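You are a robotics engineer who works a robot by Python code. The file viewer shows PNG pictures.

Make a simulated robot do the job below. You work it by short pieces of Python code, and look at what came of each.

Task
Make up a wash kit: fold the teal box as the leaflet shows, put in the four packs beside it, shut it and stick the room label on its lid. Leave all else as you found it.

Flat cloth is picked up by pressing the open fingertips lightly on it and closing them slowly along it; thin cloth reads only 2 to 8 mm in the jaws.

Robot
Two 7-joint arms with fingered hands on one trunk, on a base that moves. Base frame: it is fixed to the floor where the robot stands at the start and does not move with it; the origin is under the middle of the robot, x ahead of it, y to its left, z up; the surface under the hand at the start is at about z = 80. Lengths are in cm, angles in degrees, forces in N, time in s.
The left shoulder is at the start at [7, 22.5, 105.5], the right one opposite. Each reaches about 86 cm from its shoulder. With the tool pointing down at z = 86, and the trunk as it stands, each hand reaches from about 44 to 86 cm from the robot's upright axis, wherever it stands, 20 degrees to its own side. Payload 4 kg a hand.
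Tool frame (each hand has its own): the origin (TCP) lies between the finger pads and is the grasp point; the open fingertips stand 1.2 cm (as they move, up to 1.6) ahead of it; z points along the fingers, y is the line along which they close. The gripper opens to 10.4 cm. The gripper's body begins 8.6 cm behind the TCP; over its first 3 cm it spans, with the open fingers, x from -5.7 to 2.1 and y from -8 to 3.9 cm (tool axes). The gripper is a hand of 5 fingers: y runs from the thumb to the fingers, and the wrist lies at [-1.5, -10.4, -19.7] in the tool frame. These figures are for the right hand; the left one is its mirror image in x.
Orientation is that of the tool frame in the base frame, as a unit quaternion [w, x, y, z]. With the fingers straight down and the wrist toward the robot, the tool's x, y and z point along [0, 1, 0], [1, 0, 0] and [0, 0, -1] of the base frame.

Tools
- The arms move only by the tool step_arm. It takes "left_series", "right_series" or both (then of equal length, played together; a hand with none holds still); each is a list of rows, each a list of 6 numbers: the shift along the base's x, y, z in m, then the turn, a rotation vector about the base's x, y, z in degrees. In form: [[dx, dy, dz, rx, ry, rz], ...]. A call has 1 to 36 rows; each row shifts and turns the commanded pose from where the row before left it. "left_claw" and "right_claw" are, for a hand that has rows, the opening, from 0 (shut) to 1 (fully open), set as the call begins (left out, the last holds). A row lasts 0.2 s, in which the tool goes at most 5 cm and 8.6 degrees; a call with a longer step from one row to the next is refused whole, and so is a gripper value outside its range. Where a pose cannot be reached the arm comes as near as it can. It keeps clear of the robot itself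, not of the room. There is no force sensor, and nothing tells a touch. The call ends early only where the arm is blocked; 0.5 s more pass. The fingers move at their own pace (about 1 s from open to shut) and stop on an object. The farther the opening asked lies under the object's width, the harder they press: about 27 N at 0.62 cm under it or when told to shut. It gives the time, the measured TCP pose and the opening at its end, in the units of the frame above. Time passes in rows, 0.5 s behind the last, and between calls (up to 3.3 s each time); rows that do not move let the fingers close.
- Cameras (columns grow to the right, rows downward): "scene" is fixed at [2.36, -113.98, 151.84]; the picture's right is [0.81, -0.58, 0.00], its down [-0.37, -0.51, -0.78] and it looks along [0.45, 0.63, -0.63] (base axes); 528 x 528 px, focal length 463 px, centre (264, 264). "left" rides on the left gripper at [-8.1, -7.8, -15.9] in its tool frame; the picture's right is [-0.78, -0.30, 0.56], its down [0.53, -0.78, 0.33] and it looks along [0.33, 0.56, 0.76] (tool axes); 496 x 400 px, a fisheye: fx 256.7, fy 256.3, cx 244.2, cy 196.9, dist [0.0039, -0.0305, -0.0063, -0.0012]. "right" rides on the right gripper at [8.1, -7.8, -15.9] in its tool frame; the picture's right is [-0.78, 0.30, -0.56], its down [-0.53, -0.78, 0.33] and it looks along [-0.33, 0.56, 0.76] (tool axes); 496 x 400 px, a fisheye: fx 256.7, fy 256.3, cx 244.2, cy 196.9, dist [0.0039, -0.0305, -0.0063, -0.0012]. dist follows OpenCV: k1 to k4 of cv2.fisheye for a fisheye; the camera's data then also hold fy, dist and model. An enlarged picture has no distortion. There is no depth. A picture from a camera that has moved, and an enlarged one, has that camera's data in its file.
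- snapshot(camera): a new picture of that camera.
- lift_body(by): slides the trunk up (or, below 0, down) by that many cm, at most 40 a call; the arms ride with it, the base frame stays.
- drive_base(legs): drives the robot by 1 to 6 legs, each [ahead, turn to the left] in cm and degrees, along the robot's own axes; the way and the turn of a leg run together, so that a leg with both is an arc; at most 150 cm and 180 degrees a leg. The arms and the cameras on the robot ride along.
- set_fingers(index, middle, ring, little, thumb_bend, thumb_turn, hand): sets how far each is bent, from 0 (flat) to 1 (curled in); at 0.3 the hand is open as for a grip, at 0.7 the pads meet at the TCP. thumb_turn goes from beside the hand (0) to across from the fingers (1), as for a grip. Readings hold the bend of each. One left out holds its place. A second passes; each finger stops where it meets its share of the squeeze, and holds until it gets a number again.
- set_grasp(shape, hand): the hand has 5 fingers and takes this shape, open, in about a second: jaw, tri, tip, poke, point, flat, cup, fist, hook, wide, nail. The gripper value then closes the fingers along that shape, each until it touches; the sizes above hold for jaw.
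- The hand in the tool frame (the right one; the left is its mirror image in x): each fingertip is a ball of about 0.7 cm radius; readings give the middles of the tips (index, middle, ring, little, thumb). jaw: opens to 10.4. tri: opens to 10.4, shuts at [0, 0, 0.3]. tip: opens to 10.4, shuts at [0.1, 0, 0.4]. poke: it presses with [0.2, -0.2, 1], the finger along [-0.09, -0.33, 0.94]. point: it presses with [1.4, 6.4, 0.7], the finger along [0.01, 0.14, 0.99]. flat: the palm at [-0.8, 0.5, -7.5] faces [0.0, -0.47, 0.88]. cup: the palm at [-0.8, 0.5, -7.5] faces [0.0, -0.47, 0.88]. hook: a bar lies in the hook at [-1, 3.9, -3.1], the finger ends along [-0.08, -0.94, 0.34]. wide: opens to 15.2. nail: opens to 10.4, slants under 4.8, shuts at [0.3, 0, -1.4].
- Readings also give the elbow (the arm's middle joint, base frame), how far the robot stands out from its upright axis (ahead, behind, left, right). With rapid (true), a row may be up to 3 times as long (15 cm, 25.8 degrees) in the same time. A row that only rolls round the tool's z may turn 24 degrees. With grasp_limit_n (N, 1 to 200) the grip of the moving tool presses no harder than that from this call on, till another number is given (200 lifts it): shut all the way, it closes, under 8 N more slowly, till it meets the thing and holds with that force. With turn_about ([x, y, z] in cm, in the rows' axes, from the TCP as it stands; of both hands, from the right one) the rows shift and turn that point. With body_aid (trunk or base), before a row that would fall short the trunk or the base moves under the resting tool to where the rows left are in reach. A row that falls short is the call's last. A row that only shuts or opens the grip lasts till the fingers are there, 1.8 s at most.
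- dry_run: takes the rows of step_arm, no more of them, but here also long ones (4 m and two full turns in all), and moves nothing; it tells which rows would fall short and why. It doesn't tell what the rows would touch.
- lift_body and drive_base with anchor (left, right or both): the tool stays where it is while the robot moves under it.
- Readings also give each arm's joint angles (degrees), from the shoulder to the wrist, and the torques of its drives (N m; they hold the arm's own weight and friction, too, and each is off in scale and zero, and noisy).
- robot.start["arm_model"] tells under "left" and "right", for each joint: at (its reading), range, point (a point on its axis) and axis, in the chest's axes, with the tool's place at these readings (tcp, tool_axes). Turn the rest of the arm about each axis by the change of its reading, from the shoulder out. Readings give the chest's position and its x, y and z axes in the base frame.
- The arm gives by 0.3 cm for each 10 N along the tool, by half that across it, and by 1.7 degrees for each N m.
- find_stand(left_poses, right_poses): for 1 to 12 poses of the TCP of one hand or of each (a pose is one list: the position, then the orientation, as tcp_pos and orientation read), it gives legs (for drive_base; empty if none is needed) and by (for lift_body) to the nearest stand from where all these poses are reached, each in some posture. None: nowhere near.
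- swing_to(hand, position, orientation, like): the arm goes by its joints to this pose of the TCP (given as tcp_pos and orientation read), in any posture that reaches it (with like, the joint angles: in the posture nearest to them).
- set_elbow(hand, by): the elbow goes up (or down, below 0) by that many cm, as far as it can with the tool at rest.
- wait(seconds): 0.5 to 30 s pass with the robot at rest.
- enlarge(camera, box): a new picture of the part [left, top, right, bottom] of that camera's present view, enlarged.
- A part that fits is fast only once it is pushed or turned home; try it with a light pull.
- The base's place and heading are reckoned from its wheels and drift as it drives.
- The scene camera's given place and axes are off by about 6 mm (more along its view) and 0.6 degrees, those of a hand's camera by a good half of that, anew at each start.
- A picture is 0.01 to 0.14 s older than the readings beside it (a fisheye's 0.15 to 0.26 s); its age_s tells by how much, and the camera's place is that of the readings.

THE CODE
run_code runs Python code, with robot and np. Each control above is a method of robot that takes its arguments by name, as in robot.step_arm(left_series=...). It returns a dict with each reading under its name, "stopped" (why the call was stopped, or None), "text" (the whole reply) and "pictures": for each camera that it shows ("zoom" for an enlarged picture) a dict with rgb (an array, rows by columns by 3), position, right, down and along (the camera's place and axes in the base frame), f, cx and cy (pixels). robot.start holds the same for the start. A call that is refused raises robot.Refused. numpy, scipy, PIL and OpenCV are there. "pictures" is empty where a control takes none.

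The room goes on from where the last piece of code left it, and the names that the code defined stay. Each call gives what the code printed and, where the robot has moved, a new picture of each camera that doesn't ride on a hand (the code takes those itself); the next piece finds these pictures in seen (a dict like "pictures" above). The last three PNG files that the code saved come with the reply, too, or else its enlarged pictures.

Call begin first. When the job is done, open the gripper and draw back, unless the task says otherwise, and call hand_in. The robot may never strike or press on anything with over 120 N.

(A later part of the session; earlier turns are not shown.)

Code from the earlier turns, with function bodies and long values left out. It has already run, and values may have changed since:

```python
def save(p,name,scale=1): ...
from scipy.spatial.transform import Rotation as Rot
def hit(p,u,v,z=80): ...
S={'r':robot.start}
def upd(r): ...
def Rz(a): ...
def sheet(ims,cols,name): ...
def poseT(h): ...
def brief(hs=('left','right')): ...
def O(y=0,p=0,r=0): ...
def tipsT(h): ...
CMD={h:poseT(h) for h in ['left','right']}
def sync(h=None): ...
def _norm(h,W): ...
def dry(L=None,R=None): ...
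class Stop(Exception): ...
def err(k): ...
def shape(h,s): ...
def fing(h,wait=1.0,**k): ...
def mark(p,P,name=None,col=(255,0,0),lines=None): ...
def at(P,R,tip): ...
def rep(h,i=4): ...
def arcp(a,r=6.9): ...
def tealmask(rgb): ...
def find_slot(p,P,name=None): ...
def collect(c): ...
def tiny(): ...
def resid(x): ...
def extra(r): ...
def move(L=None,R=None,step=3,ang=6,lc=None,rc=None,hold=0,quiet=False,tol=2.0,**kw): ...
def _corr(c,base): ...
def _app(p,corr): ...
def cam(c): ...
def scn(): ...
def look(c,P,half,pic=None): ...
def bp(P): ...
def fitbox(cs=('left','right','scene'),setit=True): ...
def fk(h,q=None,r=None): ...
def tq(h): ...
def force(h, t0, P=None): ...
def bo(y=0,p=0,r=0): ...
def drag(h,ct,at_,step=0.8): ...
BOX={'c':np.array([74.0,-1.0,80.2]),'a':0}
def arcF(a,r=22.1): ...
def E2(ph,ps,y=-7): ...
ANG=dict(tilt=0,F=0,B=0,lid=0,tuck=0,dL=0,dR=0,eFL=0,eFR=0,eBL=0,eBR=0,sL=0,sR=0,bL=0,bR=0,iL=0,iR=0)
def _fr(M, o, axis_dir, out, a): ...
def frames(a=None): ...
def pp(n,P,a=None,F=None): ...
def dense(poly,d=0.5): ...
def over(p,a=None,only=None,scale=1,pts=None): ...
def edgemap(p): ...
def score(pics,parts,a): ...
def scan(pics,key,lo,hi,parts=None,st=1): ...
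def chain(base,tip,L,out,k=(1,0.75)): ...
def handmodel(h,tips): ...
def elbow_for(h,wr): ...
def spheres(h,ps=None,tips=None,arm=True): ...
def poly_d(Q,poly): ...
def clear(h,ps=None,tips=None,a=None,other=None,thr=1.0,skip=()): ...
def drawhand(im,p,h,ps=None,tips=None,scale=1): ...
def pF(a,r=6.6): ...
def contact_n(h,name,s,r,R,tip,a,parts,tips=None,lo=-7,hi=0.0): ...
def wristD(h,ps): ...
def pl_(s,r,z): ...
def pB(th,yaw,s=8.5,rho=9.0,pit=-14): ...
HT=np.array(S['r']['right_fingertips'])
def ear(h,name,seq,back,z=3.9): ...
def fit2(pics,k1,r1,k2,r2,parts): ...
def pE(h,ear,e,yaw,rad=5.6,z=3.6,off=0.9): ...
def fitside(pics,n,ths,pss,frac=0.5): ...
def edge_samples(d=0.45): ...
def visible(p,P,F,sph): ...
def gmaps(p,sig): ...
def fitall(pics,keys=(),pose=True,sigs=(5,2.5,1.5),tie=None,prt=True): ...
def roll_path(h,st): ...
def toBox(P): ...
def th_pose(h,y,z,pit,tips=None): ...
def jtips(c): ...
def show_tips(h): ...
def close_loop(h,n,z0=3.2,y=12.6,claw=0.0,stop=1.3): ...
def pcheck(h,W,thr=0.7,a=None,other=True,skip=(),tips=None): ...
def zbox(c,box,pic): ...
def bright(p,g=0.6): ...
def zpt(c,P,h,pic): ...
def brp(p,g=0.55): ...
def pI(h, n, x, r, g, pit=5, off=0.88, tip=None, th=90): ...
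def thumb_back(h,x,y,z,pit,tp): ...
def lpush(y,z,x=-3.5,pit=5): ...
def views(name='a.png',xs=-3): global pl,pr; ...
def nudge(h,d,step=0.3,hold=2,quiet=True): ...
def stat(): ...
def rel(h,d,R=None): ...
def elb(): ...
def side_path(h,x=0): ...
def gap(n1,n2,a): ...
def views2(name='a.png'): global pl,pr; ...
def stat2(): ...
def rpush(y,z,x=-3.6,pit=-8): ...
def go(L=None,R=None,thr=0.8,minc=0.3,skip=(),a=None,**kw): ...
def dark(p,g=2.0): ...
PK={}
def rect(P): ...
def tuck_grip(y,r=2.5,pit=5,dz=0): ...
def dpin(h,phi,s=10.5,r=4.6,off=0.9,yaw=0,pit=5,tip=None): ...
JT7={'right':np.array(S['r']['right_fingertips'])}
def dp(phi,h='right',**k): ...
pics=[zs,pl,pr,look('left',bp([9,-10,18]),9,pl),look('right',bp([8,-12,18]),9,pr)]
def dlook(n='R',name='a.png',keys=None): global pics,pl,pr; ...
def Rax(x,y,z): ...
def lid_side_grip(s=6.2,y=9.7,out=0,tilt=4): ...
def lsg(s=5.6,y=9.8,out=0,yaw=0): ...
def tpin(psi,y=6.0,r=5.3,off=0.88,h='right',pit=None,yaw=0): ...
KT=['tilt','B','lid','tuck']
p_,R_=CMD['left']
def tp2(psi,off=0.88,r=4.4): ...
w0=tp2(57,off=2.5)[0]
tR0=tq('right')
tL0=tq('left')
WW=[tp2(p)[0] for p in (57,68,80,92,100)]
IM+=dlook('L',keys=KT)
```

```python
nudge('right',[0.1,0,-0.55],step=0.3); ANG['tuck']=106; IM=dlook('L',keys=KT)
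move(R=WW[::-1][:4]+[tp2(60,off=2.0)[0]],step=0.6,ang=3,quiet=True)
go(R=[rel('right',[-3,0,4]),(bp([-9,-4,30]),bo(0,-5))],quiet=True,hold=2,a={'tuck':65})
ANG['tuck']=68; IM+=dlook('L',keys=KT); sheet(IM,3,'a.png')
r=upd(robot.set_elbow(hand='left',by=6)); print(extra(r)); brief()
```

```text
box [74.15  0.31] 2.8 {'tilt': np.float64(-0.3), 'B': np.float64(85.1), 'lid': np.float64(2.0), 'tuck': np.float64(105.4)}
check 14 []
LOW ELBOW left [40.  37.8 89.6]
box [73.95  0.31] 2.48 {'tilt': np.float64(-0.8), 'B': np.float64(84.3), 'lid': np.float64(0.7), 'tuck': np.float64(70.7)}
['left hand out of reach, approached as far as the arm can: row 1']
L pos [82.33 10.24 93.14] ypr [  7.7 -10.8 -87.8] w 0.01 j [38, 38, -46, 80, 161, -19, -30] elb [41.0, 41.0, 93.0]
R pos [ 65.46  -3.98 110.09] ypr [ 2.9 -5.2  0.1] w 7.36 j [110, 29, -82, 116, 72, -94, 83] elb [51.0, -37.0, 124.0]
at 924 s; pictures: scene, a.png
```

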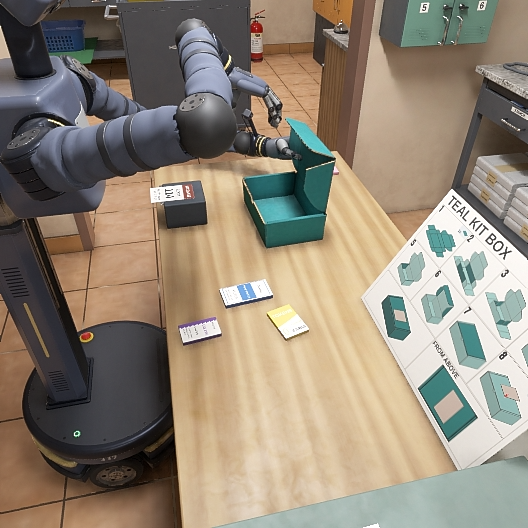

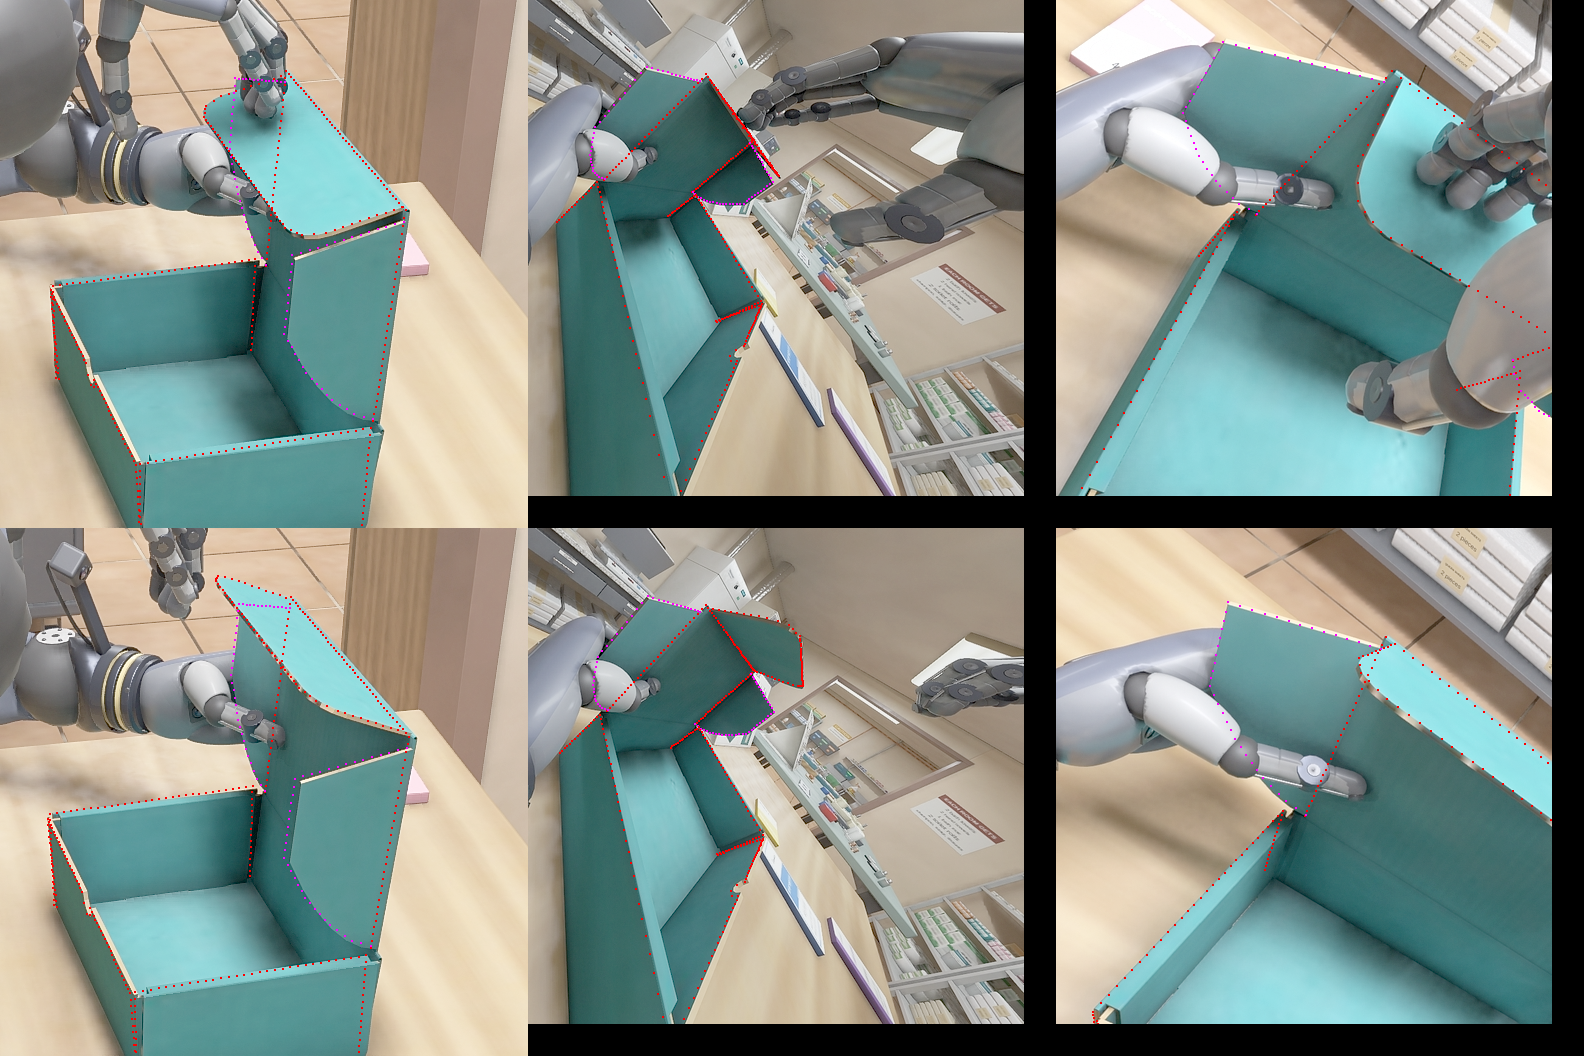

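```python
ANG['tilt']=0
shape('left','jaw'); sync('left')
move(L=[lsg(out=5,yaw=9)],step=1,ang=4,lc=0.75,hold=1); elb(); brief(['left'])
JT7['left']=np.array(S['r']['left_fingertips']); print(JT7['left'])
go(R=[at(bp([-4.5,-3,17]),bo(0,-3),HT[1])],quiet=True)
fing('right',wait=3,index=0.5,middle=0.5,ring=0.5,little=0.42,thumb_bend=0.1,thumb_turn=0.5)
IM=dlook('L',keys=['B','lid','tuck','dL','dR']); JT7['left']=np.array(S['r']['left_fingertips'])
Rh=bo(0,-3); wh=at(bp([-2.5,-3,0.15]),Rh,HT[1]); sr_=spheres('right',wh)
def dl(phi,r=5.3,off=0.88):
    s=np.interp(phi,[30,80],[6.3,8.3]); yaw=np.interp(phi,[10,130],[12,28]); a={'dL':phi}
    P=pp('dL',[s,r,-off],a); P2=pp('dL',[s,r,off],a)
    if toBox(pp('dL',[s,r,-off],{'dL':0}))[0]<toBox(pp('dL',[s,r,off],{'dL':0}))[0]: P=P2
    return at(P,lsg(yaw=yaw)[1],JT7['left'][0]),a
for phi in (0,15,40,65,90,115,135):
    w,a=dl(phi); print(phi,np.round(toBox(w[0]+w[1].apply(JT7['left'][0])),1),wristD('left',w),clear('left',w,a=a if phi>10 else None,other=sr_,thr=0.7))
```

```text
left jaw [[-0.65, 5.43, 0.34], [1.09, 5.9, 0.35], [2.84, 5.97, -0.08], [4.21, 5.53, -1.83], [0.0, -5.85, 0.15]]
L [81.53 15.39 93.77] ypr [ 11.6   5.1 -86.2] err [0.17 0.02 0.15] [-0.2 -0.   0.2] j [46, 52, -60, 89, 159, -10, -4] elb [40, 47, 99]
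L pos [81.53 15.39 93.77] ypr [ 11.6   5.1 -86.2] w 7.88 j [46, 52, -60, 89, 159, -10, -4] elb [40.0, 47.0, 99.0]
[[-0.55  4.57  0.41]
 [ 1.07  4.53  0.41]
 [ 2.76  4.73  0.03]
 [ 4.29  4.69 -1.4 ]
 [ 0.03 -4.66  0.25]]
check 9 []
right [0.5, 0.5, 0.5, 0.42, 0.11, 0.48] [[0.67, 3.32, 0.42], [-1.08, 3.28, 0.4], [-2.78, 3.37, -0.05], [-4.34, 4.51, -1.3], [7.17, -7.1, -2.78]]
box [73.91  0.39] 2.48 {'B': np.float64(84.3), 'lid': np.float64(0.7), 'tuck': np.float64(71.2), 'dL': np.float64(12.8), 'dR': np.float64(93.2)}
0 [ 9.7 16.1 13.9] 45.2 
15 [ 8.3 16.2 14. ] 43.8 ix3/dL:0.0 mid3/dL:-0.0 ix2/dL:0.3
40 [ 6.2 15.5 14.6] 40.5 ix3/dL:0.0 mid3/dL:-0.0 ring3/dL:0.6
65 [ 4.6 13.9 15.8] 37.4 ix3/dL:0.0 mid3/dL:0.0 ring3/dL:0.5
90 [ 3.8 11.7 16.4] 35.5 ix3/dL:0.0 mid3/dL:0.0 ring3/dL:0.5
115 [ 3.9  9.4 16.4] 35.1 ix3/dL:0.0 mid3/dL:0.1 ring3/dL:0.5
135 [ 4.7  7.7 16.3] 35.8 ix3/dL:0.0 mid3/dL:0.1 ring3/dL:0.4
at 934 s; pictures: scene, a.png
```

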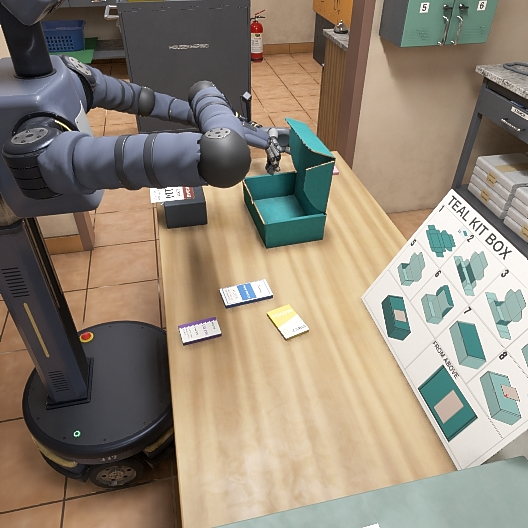

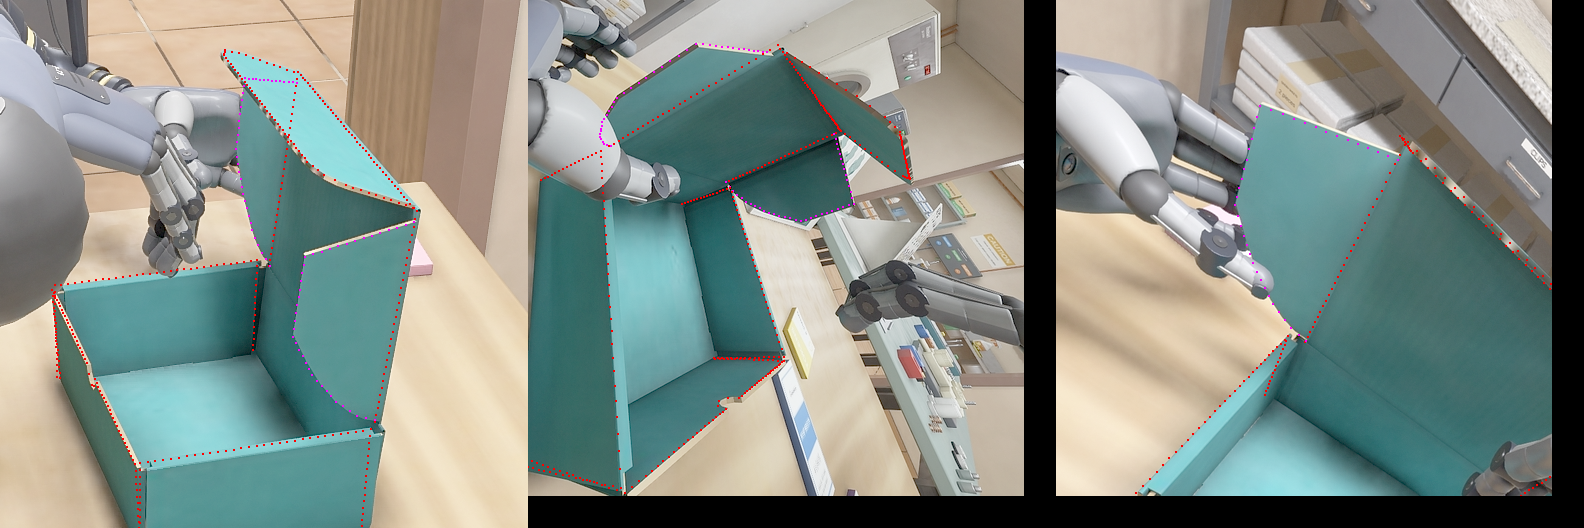

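```python
go(R=[at(bp([-2.5,-3,2]),Rh,HT[1])],step=2,quiet=True,hold=1); tR0=tq('right')
move(R=[wh],step=0.6,hold=1); print(force('right',tR0)); elb()
PH=[0,15,28,40,52,65,78,90,103,115,125,133]; WD=[dl(p)[0] for p in PH]; dry(L=WD)
go(L=[WD[0]],step=1,hold=1,quiet=True,minc=0.0); tL0=tq('left')
move(L=WD[1:4],step=0.6,ang=3,hold=2,quiet=True); print(force('left',tL0,tipsT('left')[0])); elb()
KL=['B','lid','dL']; ANG.update(dL=33,lid=5); IM=dlook('L',keys=KL); show_tips('left'); sheet(IM,3,'a.png')
```

```text
check 11 []
R [68.23 -1.81 81.19] ypr [ 2.3 -4.7  0.3] err [0.03 0.03 0.81] [ 0.4 -1.7 -0.1] j [81, 23, -105, 109, 33, -77, 98] elb [54, -34, 108]
[ -1.6   1.1 -14.3]
every row is in reach
check 3 []
[-1.9 -0.2  0.2]
box [73.91  0.3 ] 2.54 {'B': np.float64(84.3), 'lid': np.float64(3.4), 'dL': np.float64(35.4)}
7.9 [[6.3, 15.5, 14.7], [6.2, 15.7, 13.0], [-2.7, 13.2, 15.0]]
at 942 s; pictures: scene, a.png
```

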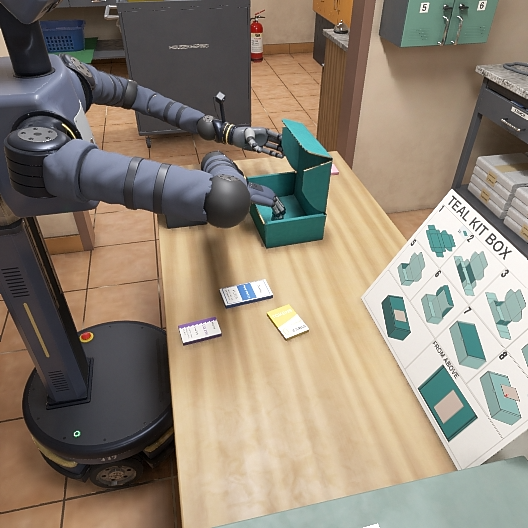

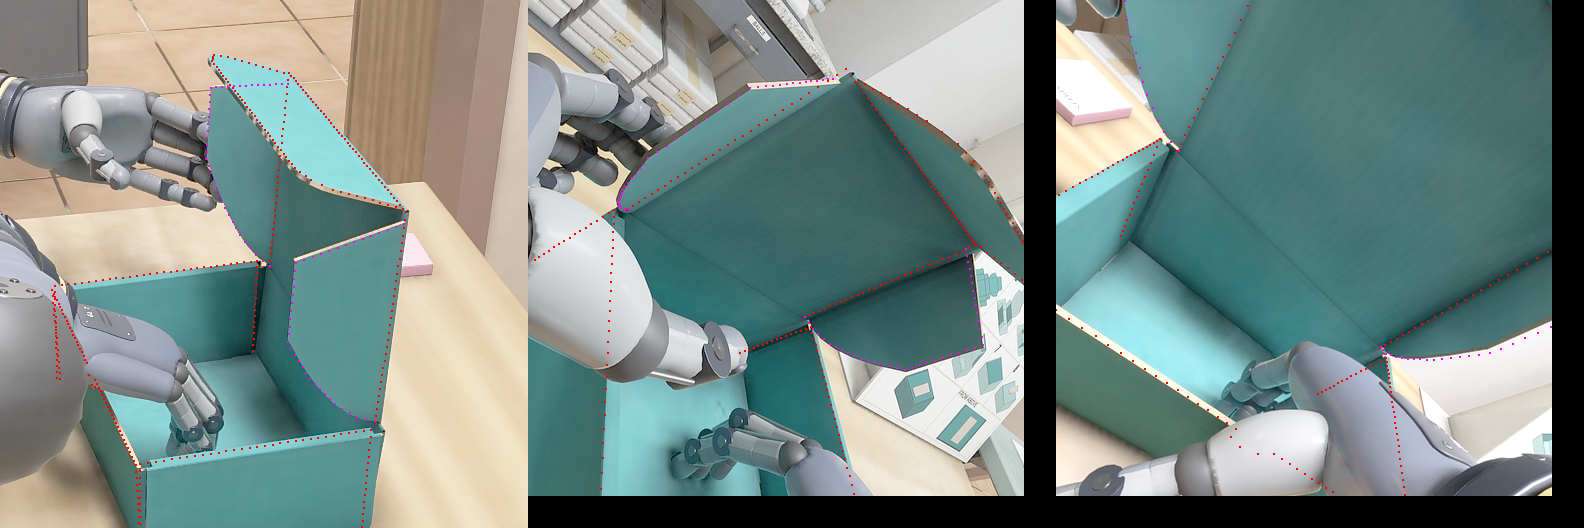

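```python
move(L=WD[4:8],step=0.6,ang=3,hold=2,quiet=True); print(force('left',tL0,tipsT('left')[0])); elb()
ANG.update(dL=88,lid=2); IM=dlook('L',keys=KL); show_tips('left')
move(L=WD[8:10],step=0.5,ang=3,hold=2,quiet=True); print(force('left',tL0,tipsT('left')[0])); elb()
ANG.update(dL=112); IM+=dlook('L',keys=KL); show_tips('left'); sheet(IM,3,'a.png')
```

```text
[-0.9 -2.4  0.8]
box [74.08  0.3 ] 2.72 {'B': np.float64(85.9), 'lid': np.float64(1.7), 'dL': np.float64(88.8)}
7.89 [[3.7, 12.0, 16.5], [3.5, 12.0, 14.9], [-4.9, 8.6, 16.8]]
[ 0.3 -3.1  0.7]
box [74.04  0.3 ] 2.58 {'B': np.float64(85.3), 'lid': np.float64(1.7), 'dL': np.float64(118.1)}
7.81 [[3.8, 9.6, 16.5], [3.6, 9.7, 14.8], [-4.5, 5.7, 16.7]]
at 947 s; pictures: scene, a.png
```

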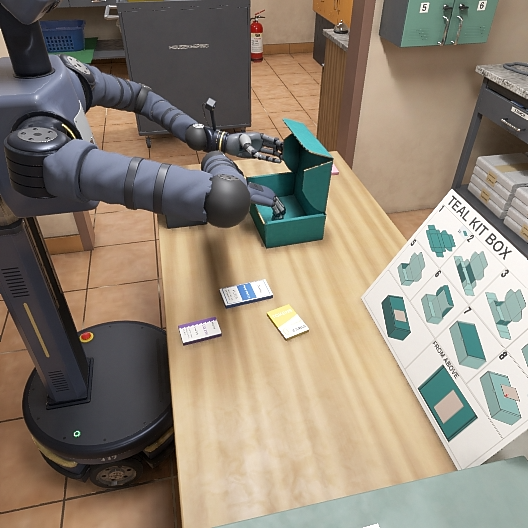

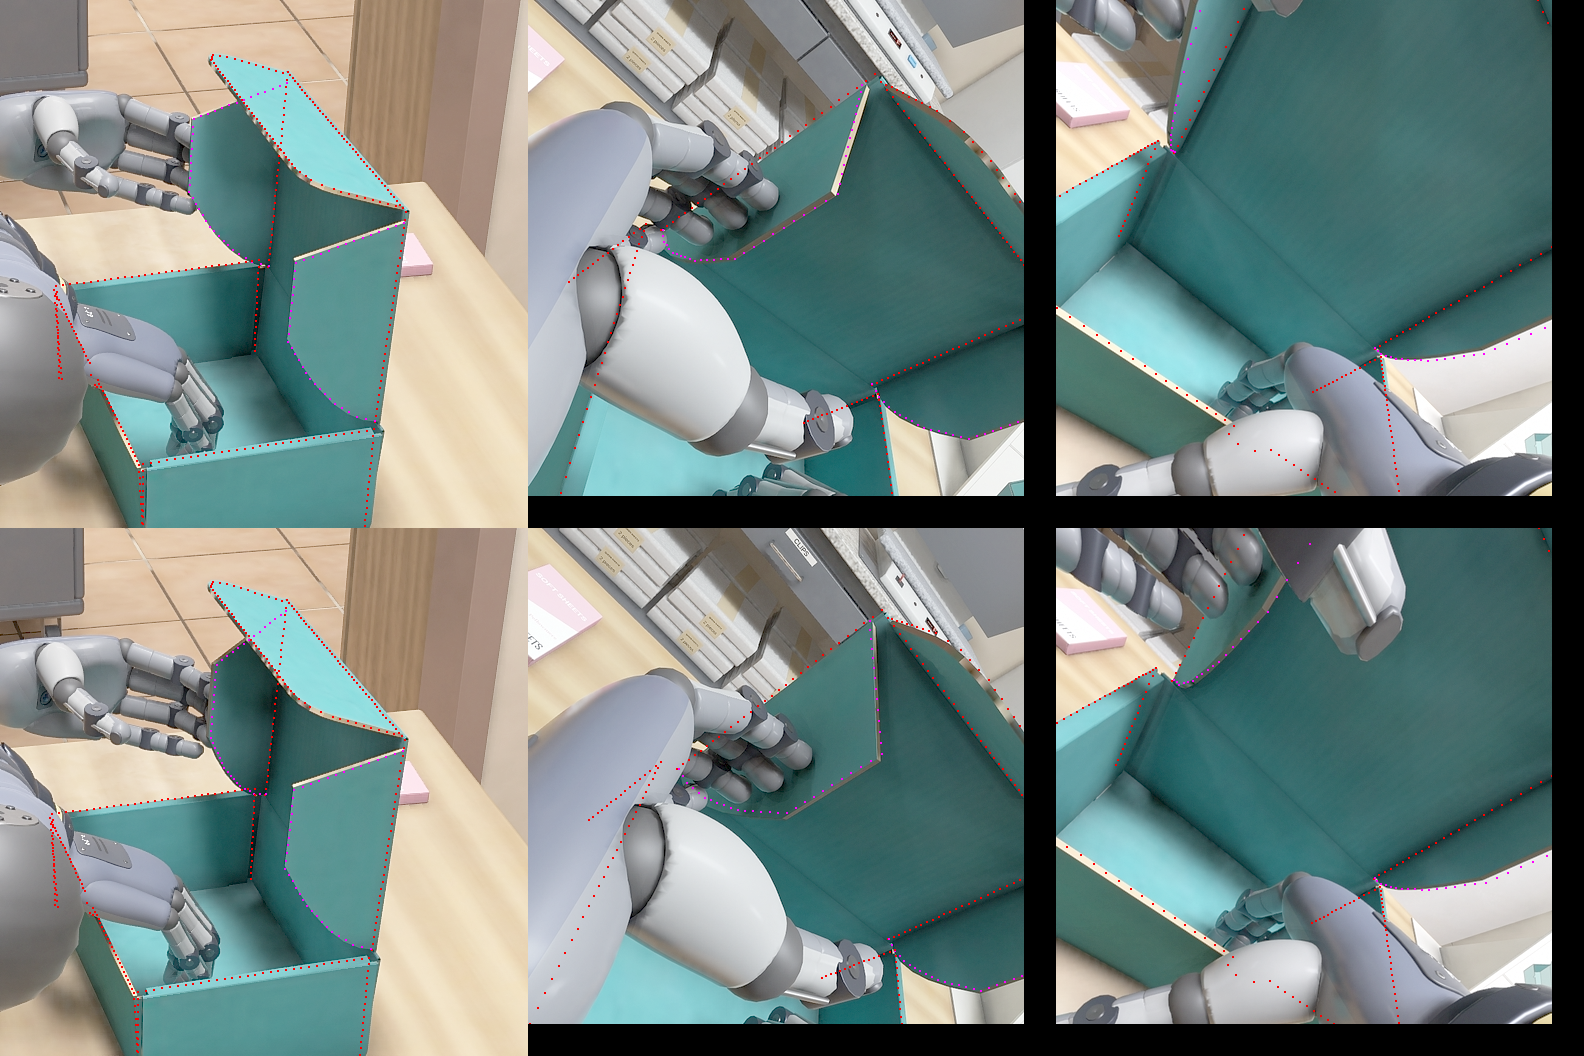

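```python
move(L=WD[10:],step=0.5,ang=3,hold=2,quiet=True); print(force('left',tL0,tipsT('left')[0])); elb()
ANG.update(dL=132); IM=dlook('L',keys=KL); show_tips('left')
move(L=WD[::-1][1:7],step=0.8,ang=3,hold=2,quiet=True); elb()
ANG.update(dL=89); IM+=dlook('L',keys=KL+['dR']); show_tips('left'); sheet(IM,3,'a.png')
```

```text
[ 1.3 -3.6  1. ]
box [73.88  0.26] 2.44 {'B': np.float64(83.0), 'lid': np.float64(0.9), 'dL': np.float64(131.4)}
7.85 [[4.6, 8.2, 16.4], [4.4, 8.3, 14.8], [-3.6, 4.0, 16.6]]
box [73.84  0.3 ] 2.58 {'B': np.float64(83.8), 'lid': np.float64(-0.2), 'dL': np.float64(95.8), 'dR': np.float64(95.5)}
7.85 [[4.7, 14.1, 15.9], [4.6, 14.2, 14.2], [-4.0, 11.2, 16.1]]
at 952 s; pictures: scene, a.png
```

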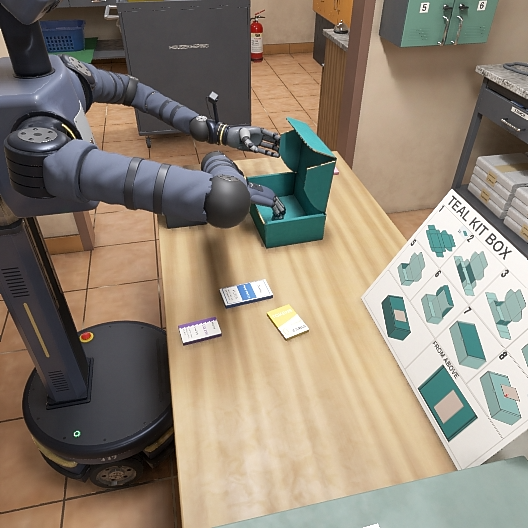

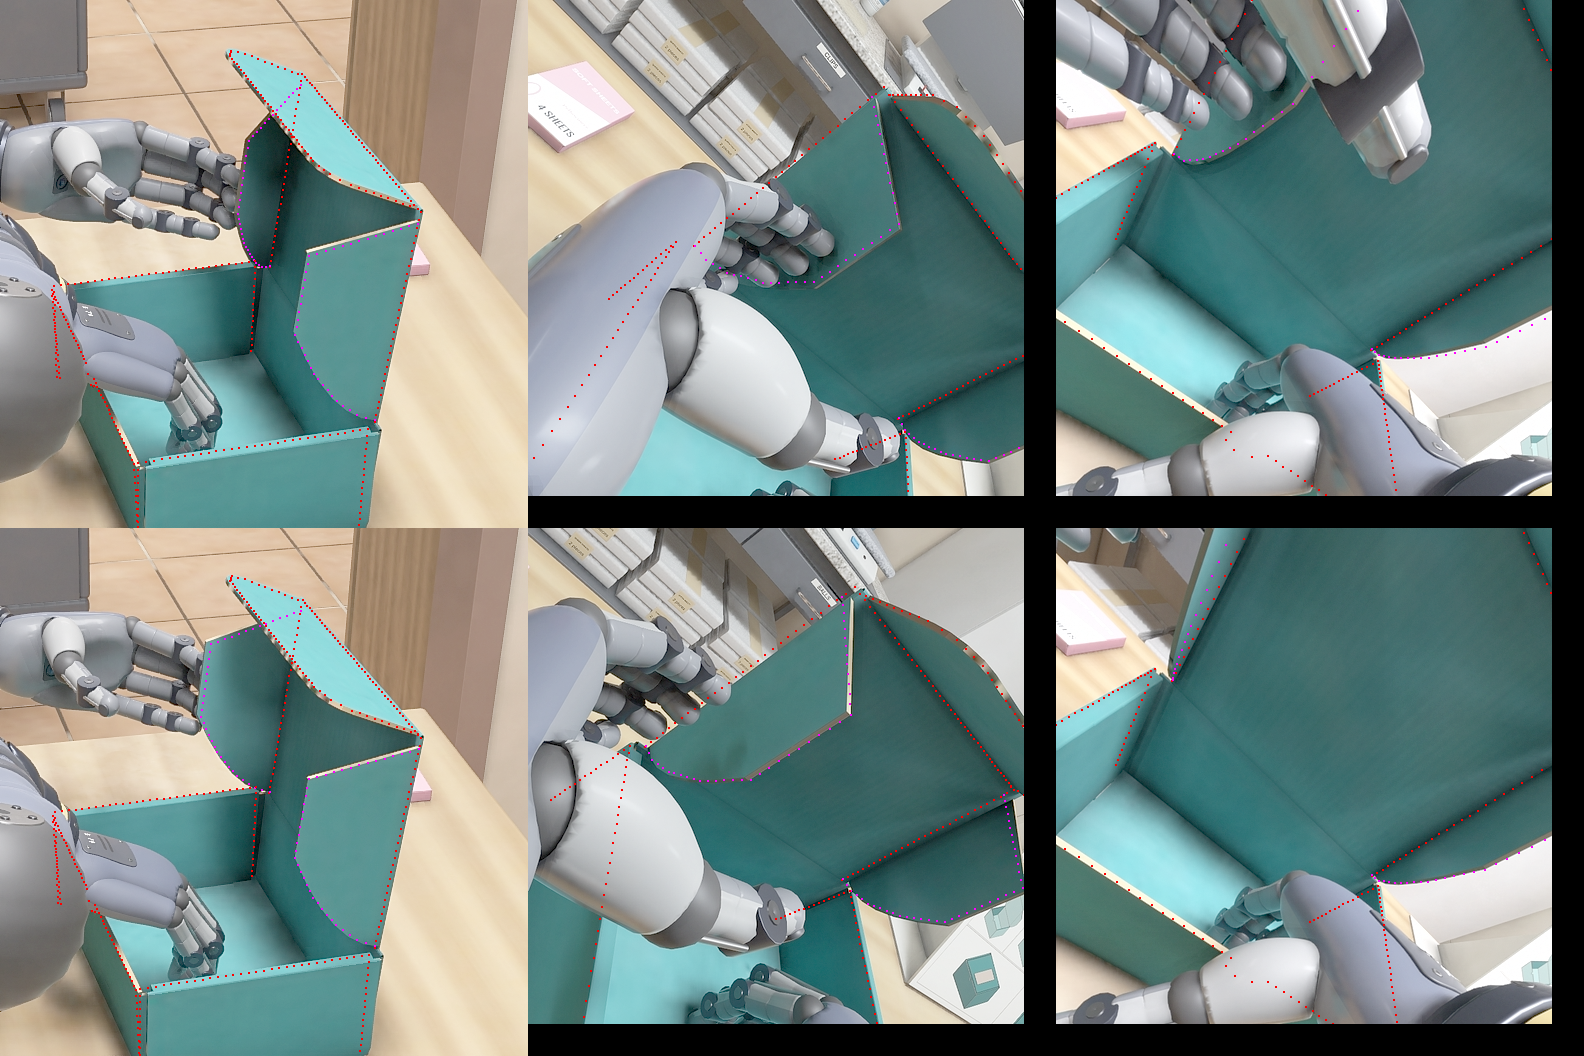

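```python
go(L=[rel('left',[-1,6,2]),(bp([-2,26,20]),bo(-40,-20))],quiet=True)
move(R=[rel('right',[0,0,1.2])],step=0.6,quiet=True)
go(R=[rel('right',[-1,0,11]),(bp([-13,-10,17]),bo(10,-3))],quiet=True); shape('right','jaw')
def pk_pose(k,z,yaw,h='right',xo=0.3):
    R=O(yaw,0); c=PK[k]['c'].copy(); c[2]=80+z; return (c+R.apply([xo if h=='right' else -xo,0,0]),R)
yb=PK['blue']['a']+90
W=[(np.array([60,-22,95.]),O(60,0)),pk_pose('blue',8,yb)]; dry(R=W+[pk_pose('blue',1.2,yb)])
go(R=W,rc=0.76,hold=2)
pr=cam('right'); z1=look('right',PK['blue']['c'],9,pr)
def corners(k,z=None):
    d=PK[k]; c=d['c'].copy(); c[2]=80+d['t'] if z is None else z
    return np.array([c+Rz(d['a']).apply([sx*d['L']/2,sy*d['W']/2,0]) for sx,sy in ((1,1),(1,-1),(-1,-1),(-1,1))])
PK['blue']['t']=1.08; PK['purple']['t']=0.95; PK['yellow']['t']=0.85
sheet([over(dark(z1,1.5),only=[],pts=corners('blue'))],1,'a.png')
```

```text
check 22 []
check 16 []
right jaw [[0.53, 5.82, 0.3], [-1.12, 5.96, 0.43], [-2.85, 6.01, -0.01], [-4.34, 5.67, -1.9], [-0.06, -5.91, 0.09]]
every row is in reach
check 15 []
R [ 58.35 -28.14  87.98] ypr [96.1 -0.3  0. ] err [ 0.07  0.29 -0.02] [ 0.3  0.1 -0.2] j [81, 74, -90, 108, 121, -68, -72] elb [34, -54, 112]
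at 966 s; pictures: scene, a.png
```

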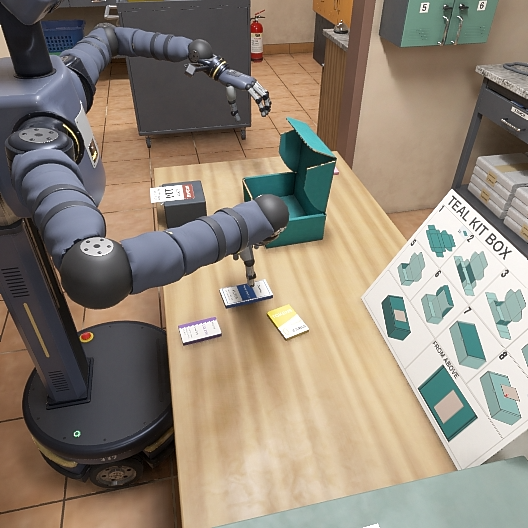

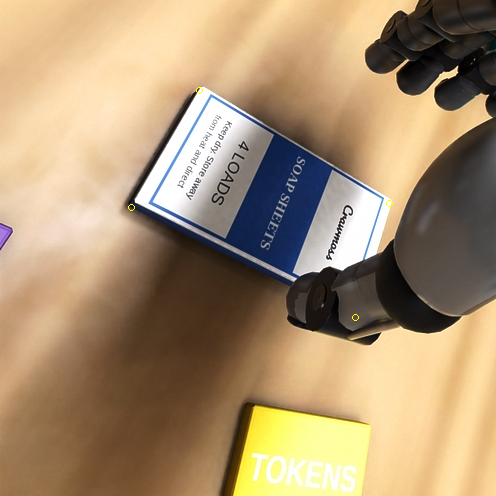

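```python
def pick(h,k,yaw,z=1.18,lim=12):
    K=h[0].upper(); cl={('rc' if h=='right' else 'lc'):0.0}
    move(**{K:[pk_pose(k,2.5,yaw,h)]},step=2,quiet=True,hold=1); t0=tq(h)
    move(**{K:[pk_pose(k,z,yaw,h)]},step=0.5,hold=1); print('F',force(h,t0))
    move(**{K:[CMD[h]]},hold=7,grasp_limit_n=lim,quiet=True,**cl); print('w',S['r'][h+'_grip_width'],S['r'][h+'_fingertips'],force(h,t0))
    p,R=CMD[h]; move(**{K:[(p+[0,0,1.5],R)]},step=0.6,quiet=True); move(**{K:[(p+[0,0,6],R)]},step=1.5,hold=2,quiet=True); print('w',S['r'][h+'_grip_width']); elb()
pick('right','blue',yb)
pr=cam('right'); sheet([dark(look('right',poseT('right')[0],8,pr),1.4),look('scene',poseT('right')[0],9)],2,'a.png')
```

```text
R [ 58.19 -28.26  81.25] ypr [96.1 -0.3  0. ] err [-0.1   0.17  0.07] [ 0.3  0.1 -0.2] j [76, 72, -96, 104, 119, -60, -79] elb [35, -54, 111]
F [-0.7 -0.3  0.8]
w 4.88 [[0.59, 3.11, 0.33], [-1.09, 3.1, 0.29], [-2.73, 3.14, 0.03], [-4.35, 2.78, -1.14], [0.04, -3.35, 0.3]] [-0.4 -0.4  0.3]
w 4.83
at 973 s; pictures: scene, a.png
```

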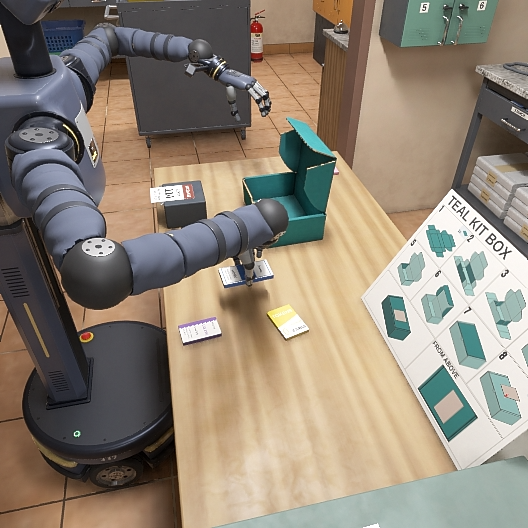

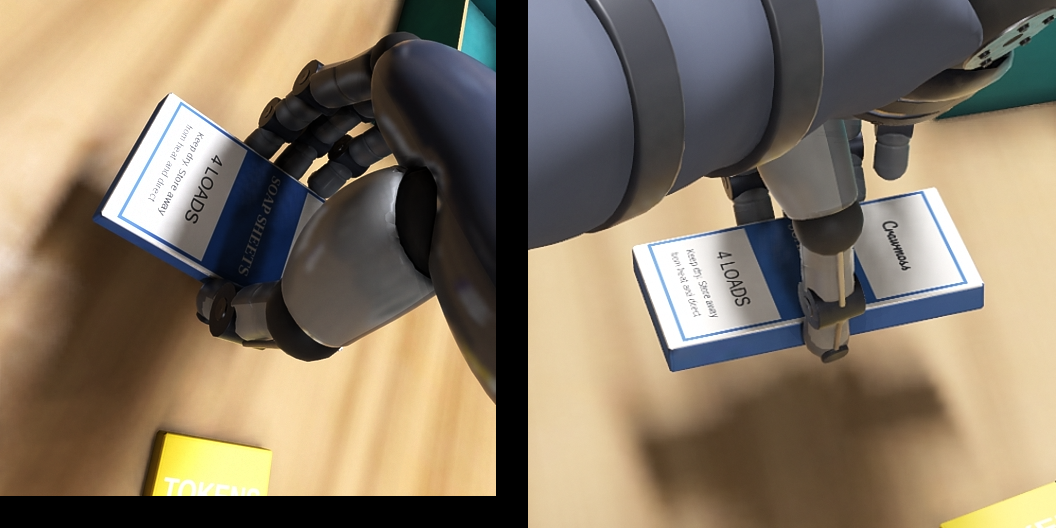

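```python
def in_box(z,h='right',x=0.6,y=0.0,yaw=0): return (bp([x,y+(0.3 if h=='right' else -0.3),z]),bo(yaw,0))
W=[rel('right',[0,0,6]),(bp([-11,-14,12.5]),bo(35,0)),(bp([-5,-2,12]),bo(0,0)),in_box(11.5)]
go(R=W,step=2.5,hold=2)
pr=cam('right'); pl=cam('left'); zs=look('scene',bp([0,0,8]),20)
fitall([pr,pl,zs,look('left',bp([0,0,8]),14,pl)],['B','lid','F'],sigs=(2.5,1.5))
pcheck('right',[in_box(1.4)],thr=1.2)
sheet([brp(pr),zs,brp(pl)],3,'a.png')
```

```text
check 29 []
R [74.46  0.75 91.45] ypr [ 2.7 -0.3 -0. ] err [ 0.03  0.13 -0.05] [-0.  -0.3  0.1] j [91, 18, -96, 96, 54, -77, 81] elb [55, -31, 114]
box [73.96  0.34] 2.76 {'B': np.float64(83.2), 'lid': np.float64(1.0), 'F': np.float64(88.0)}
check 7 [(0.0, 'th3/floor', 6), (0.1, 'ix3/floor', 6), (0.1, 'mid3/floor', 6), (0.3, 'ix3/table', 6), (0.3, 'th3/table', 6), (0.4, 'mid3/table', 6), (0.4, 'ring3/floor', 6), (0.6, 'ring3/table', 6)]
at 978 s; pictures: scene, a.png
```

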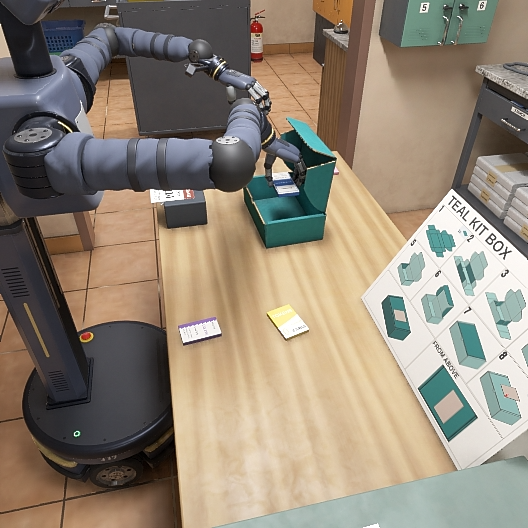

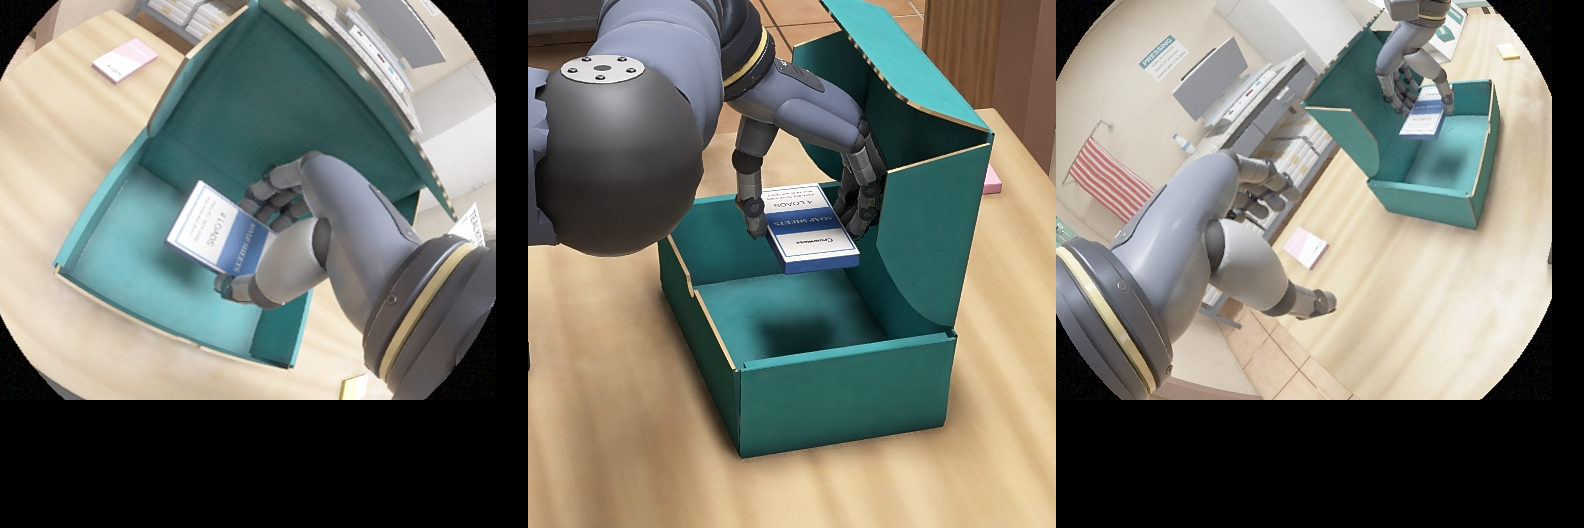

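```python
def place(h,z,claw=0.68,**k):
    K=h[0].upper(); cl={('rc' if h=='right' else 'lc'):claw}
    move(**{K:[in_box(z+1.3,h,**k)]},step=1.5,quiet=True,hold=1); t0=tq(h)
    move(**{K:[in_box(z,h,**k)]},step=0.35,hold=1); print('F',force(h,t0))
    move(**{K:[CMD[h]]},hold=5,quiet=True,**cl); print('w',S['r'][h+'_grip_width'])
    move(**{K:[in_box(z+1.5,h,**k)]},step=0.6,quiet=True)
    go(**{K:[in_box(11.5,h,**k)]},step=2,hold=2,quiet=True)
place('right',1.42)
pr=cam('right'); z1=look('right',bp([0,0,1]),10,pr); save(brp(z1),'a.png')
```

```text
R [74.63  0.93 81.42] ypr [ 2.7 -0.3 -0. ] err [0.09 0.27 0.  ] [-0.  -0.3 -0.1] j [82, 16, -102, 91, 43, -70, 86] elb [55, -30, 109]
F [ 1.   0.6 -2.6]
w 7.03
check 6 []
at 986 s; pictures: scene, a.png
```

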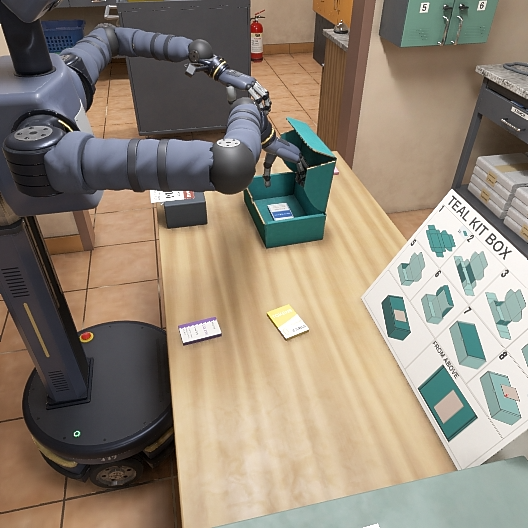

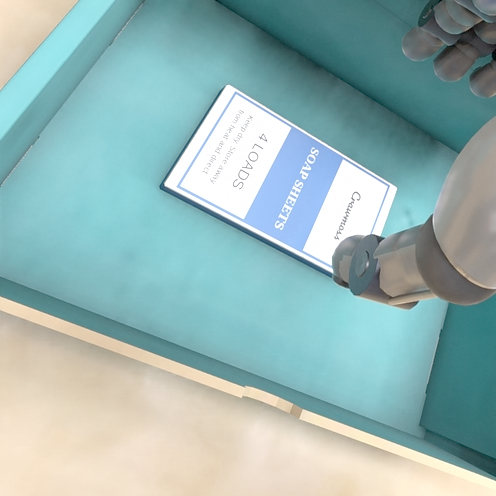

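```python
yy=PK['yellow']['a']+90
go(R=[(bp([-9,-3,12.5]),bo(0,0)),(bp([-12,-18,13]),bo(10,0)),pk_pose('yellow',8,yy)],rc=0.75,hold=1)
PK['pink']=dict(c=np.array([93.9,24.35,81.0]),L=10.0,W=5.7,a=0.0,t=1.0)
go(L=[(np.array([82,26,92.]),O(0,0))],quiet=True); shape('left','wide')
W=[(np.array([91,25,88.]),O(0,0))]; print(wristD('left',W[0]),wristD('left',pk_pose('pink',1.2,0,'left'))); dry(L=W+[pk_pose('pink',1.2,0,'left')])
go(L=W,lc=0.79,hold=5); print(S['r']['left_grip_width'],S['r']['left_fingertips'])
pl=cam('left'); zp=look('left',PK['pink']['c'],9,pl); sheet([over(dark(zp,1.4),only=[],pts=corners('pink'))],1,'a.png')
```

```text
check 33 []
R [ 65.53 -38.44  87.9 ] ypr [15.2  0.1  0.2] err [ 0.16  0.09 -0.1 ] [ 0.2  0.2 -0.1] j [83, 85, -95, 113, 74, -43, 18] elb [28, -55, 114]
check 10 []
left wide [[-0.58, 8.2, -1.45], [1.16, 8.34, -1.25], [2.77, 8.42, -1.72], [4.47, 7.73, -3.59], [0.0, -8.32, -1.49]]
57.3 61.1
every row is in reach
check 7 []
L [91.   25.02 88.08] ypr [-0.1  0.   0. ] err [0.   0.02 0.08] [ 0.   0.  -0.1] j [91, 33, -104, 60, 76, -47, 37] elb [52, 39, 114]
12.14 [[-0.65, 6.58, -0.18], [1.16, 6.65, -0.13], [2.74, 6.89, -0.4], [4.25, 6.48, -2.45], [0.04, -6.7, -0.3]]
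at 997 s; pictures: scene, a.png
```

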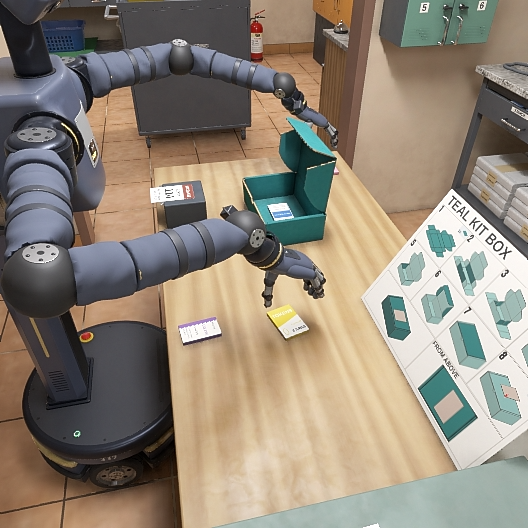

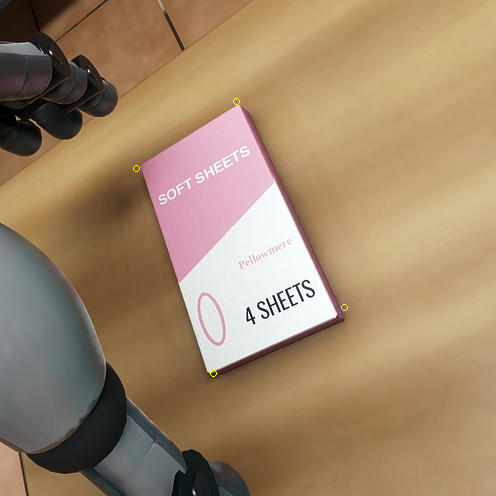

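```python
P2=[hit(zp,u,v,81.0) for u,v in ((139,167),(239,105),(337,316),(208,373))]
PK['pink'].update(rect(P2)); print({n:np.round(v,2) for n,v in PK['pink'].items()})
yp=PK['pink']['a']
pick('left','pink',yp,z=1.15,lim=12)
pl=cam('left'); sheet([dark(look('left',poseT('left')[0],9,pl),1.4)],1,'a.png')
```

```text
{'c': array([93.84, 24.46, 81.  ]), 'L': np.float64(9.9), 'W': np.float64(5.57), 'a': np.float64(-2.28), 't': np.float64(1.0)}
L [94.05 24.18 81.22] ypr [-2.2 -0.1 -0.1] err [0.23 0.02 0.07] [-0.1 -0.1  0.1] j [82, 23, -100, 41, 80, -40, 24] elb [54, 34, 109]
F [ 0.3 -0.8 -1.3]
w 9.34 [[-0.59, 5.14, 0.4], [1.1, 5.21, 0.41], [2.72, 5.25, -0.02], [4.27, 5.84, -2.01], [-0.02, -5.69, 0.15]] [-1.7 -0.3 -2.8]
w 9.22
at 1004 s; pictures: scene, a.png
```

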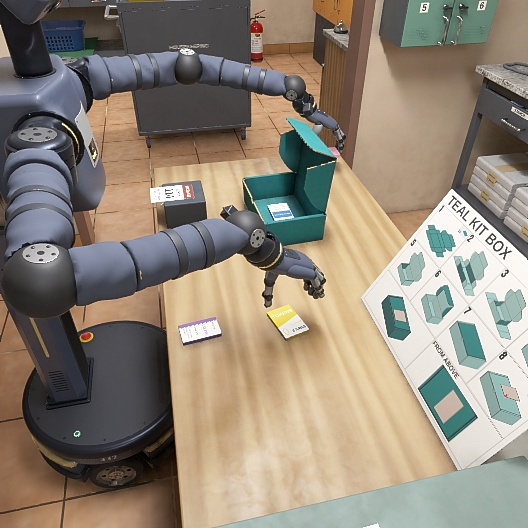

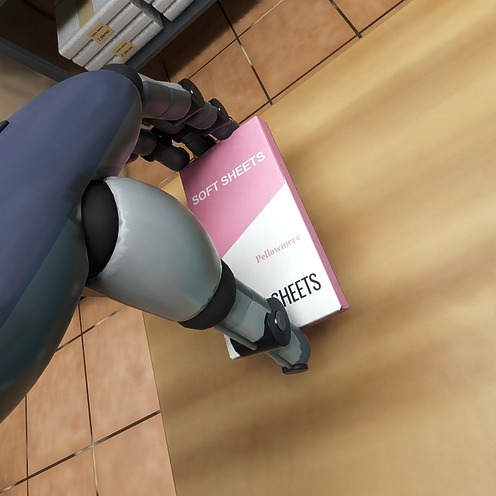

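```python
W=[(np.array([78,26,86.]),O(-10,0)),(np.array([69,26,85.]),O(-88,0)),(np.array([69,26,82.5]),O(-88,0))]
dry(L=W); go(L=W,step=2.5,hold=1); t0=tq('left')
move(L=[(np.array([69,26,81.17]),O(-88,0))],step=0.35,hold=1); print(force('left',t0))
move(L=[CMD['left']],lc=0.8,hold=5,quiet=True); print(S['r']['left_grip_width'])
move(L=[rel('left',[0,0,1.5])],step=0.6,quiet=True); move(L=[rel('left',[0,0,6])],quiet=True); shape('left','jaw')
PK['pink'].update(c=np.array([69.3,26,81.]),a=-88.0)
go(L=[pk_pose('pink',8,2,'left')],lc=0.76,hold=3)
pl=cam('left'); zp=look('left',PK['pink']['c'],9,pl); sheet([over(dark(zp,1.4),only=[],pts=corners('pink'))],1,'a.png')
```

```text
every row is in reach
check 26 []
L [69.06 26.02 82.65] ypr [-88.   -0.1   0.1] err [0.06 0.02 0.15] [-0.1 -0.1 -0. ] j [80, 57, -96, 85, 123, -60, -74] elb [43, 49, 110]
L [68.94 25.98 81.47] ypr [-87.9  -0.1   0.1] err [-0.06 -0.02  0.3 ] [-0.1 -0.1  0.1] j [79, 57, -96, 84, 122, -59, -75] elb [43, 49, 110]
[-0.6 -0.1 -2.8]
12.17
left jaw [[-0.58, 5.86, 0.35], [0.99, 5.85, 0.38], [2.88, 6.05, 0.05], [4.28, 5.72, -1.84], [-0.06, -5.89, 0.11]]
check 15 []
L [69.33 25.7  88.19] ypr [ 2.  -0.1  0.2] err [ 0.02 -0.    0.19] [ 0.2 -0.1  0. ] j [88, 63, -101, 119, 48, -63, 70] elb [40, 51, 114]
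at 1019 s; pictures: scene, a.png
```

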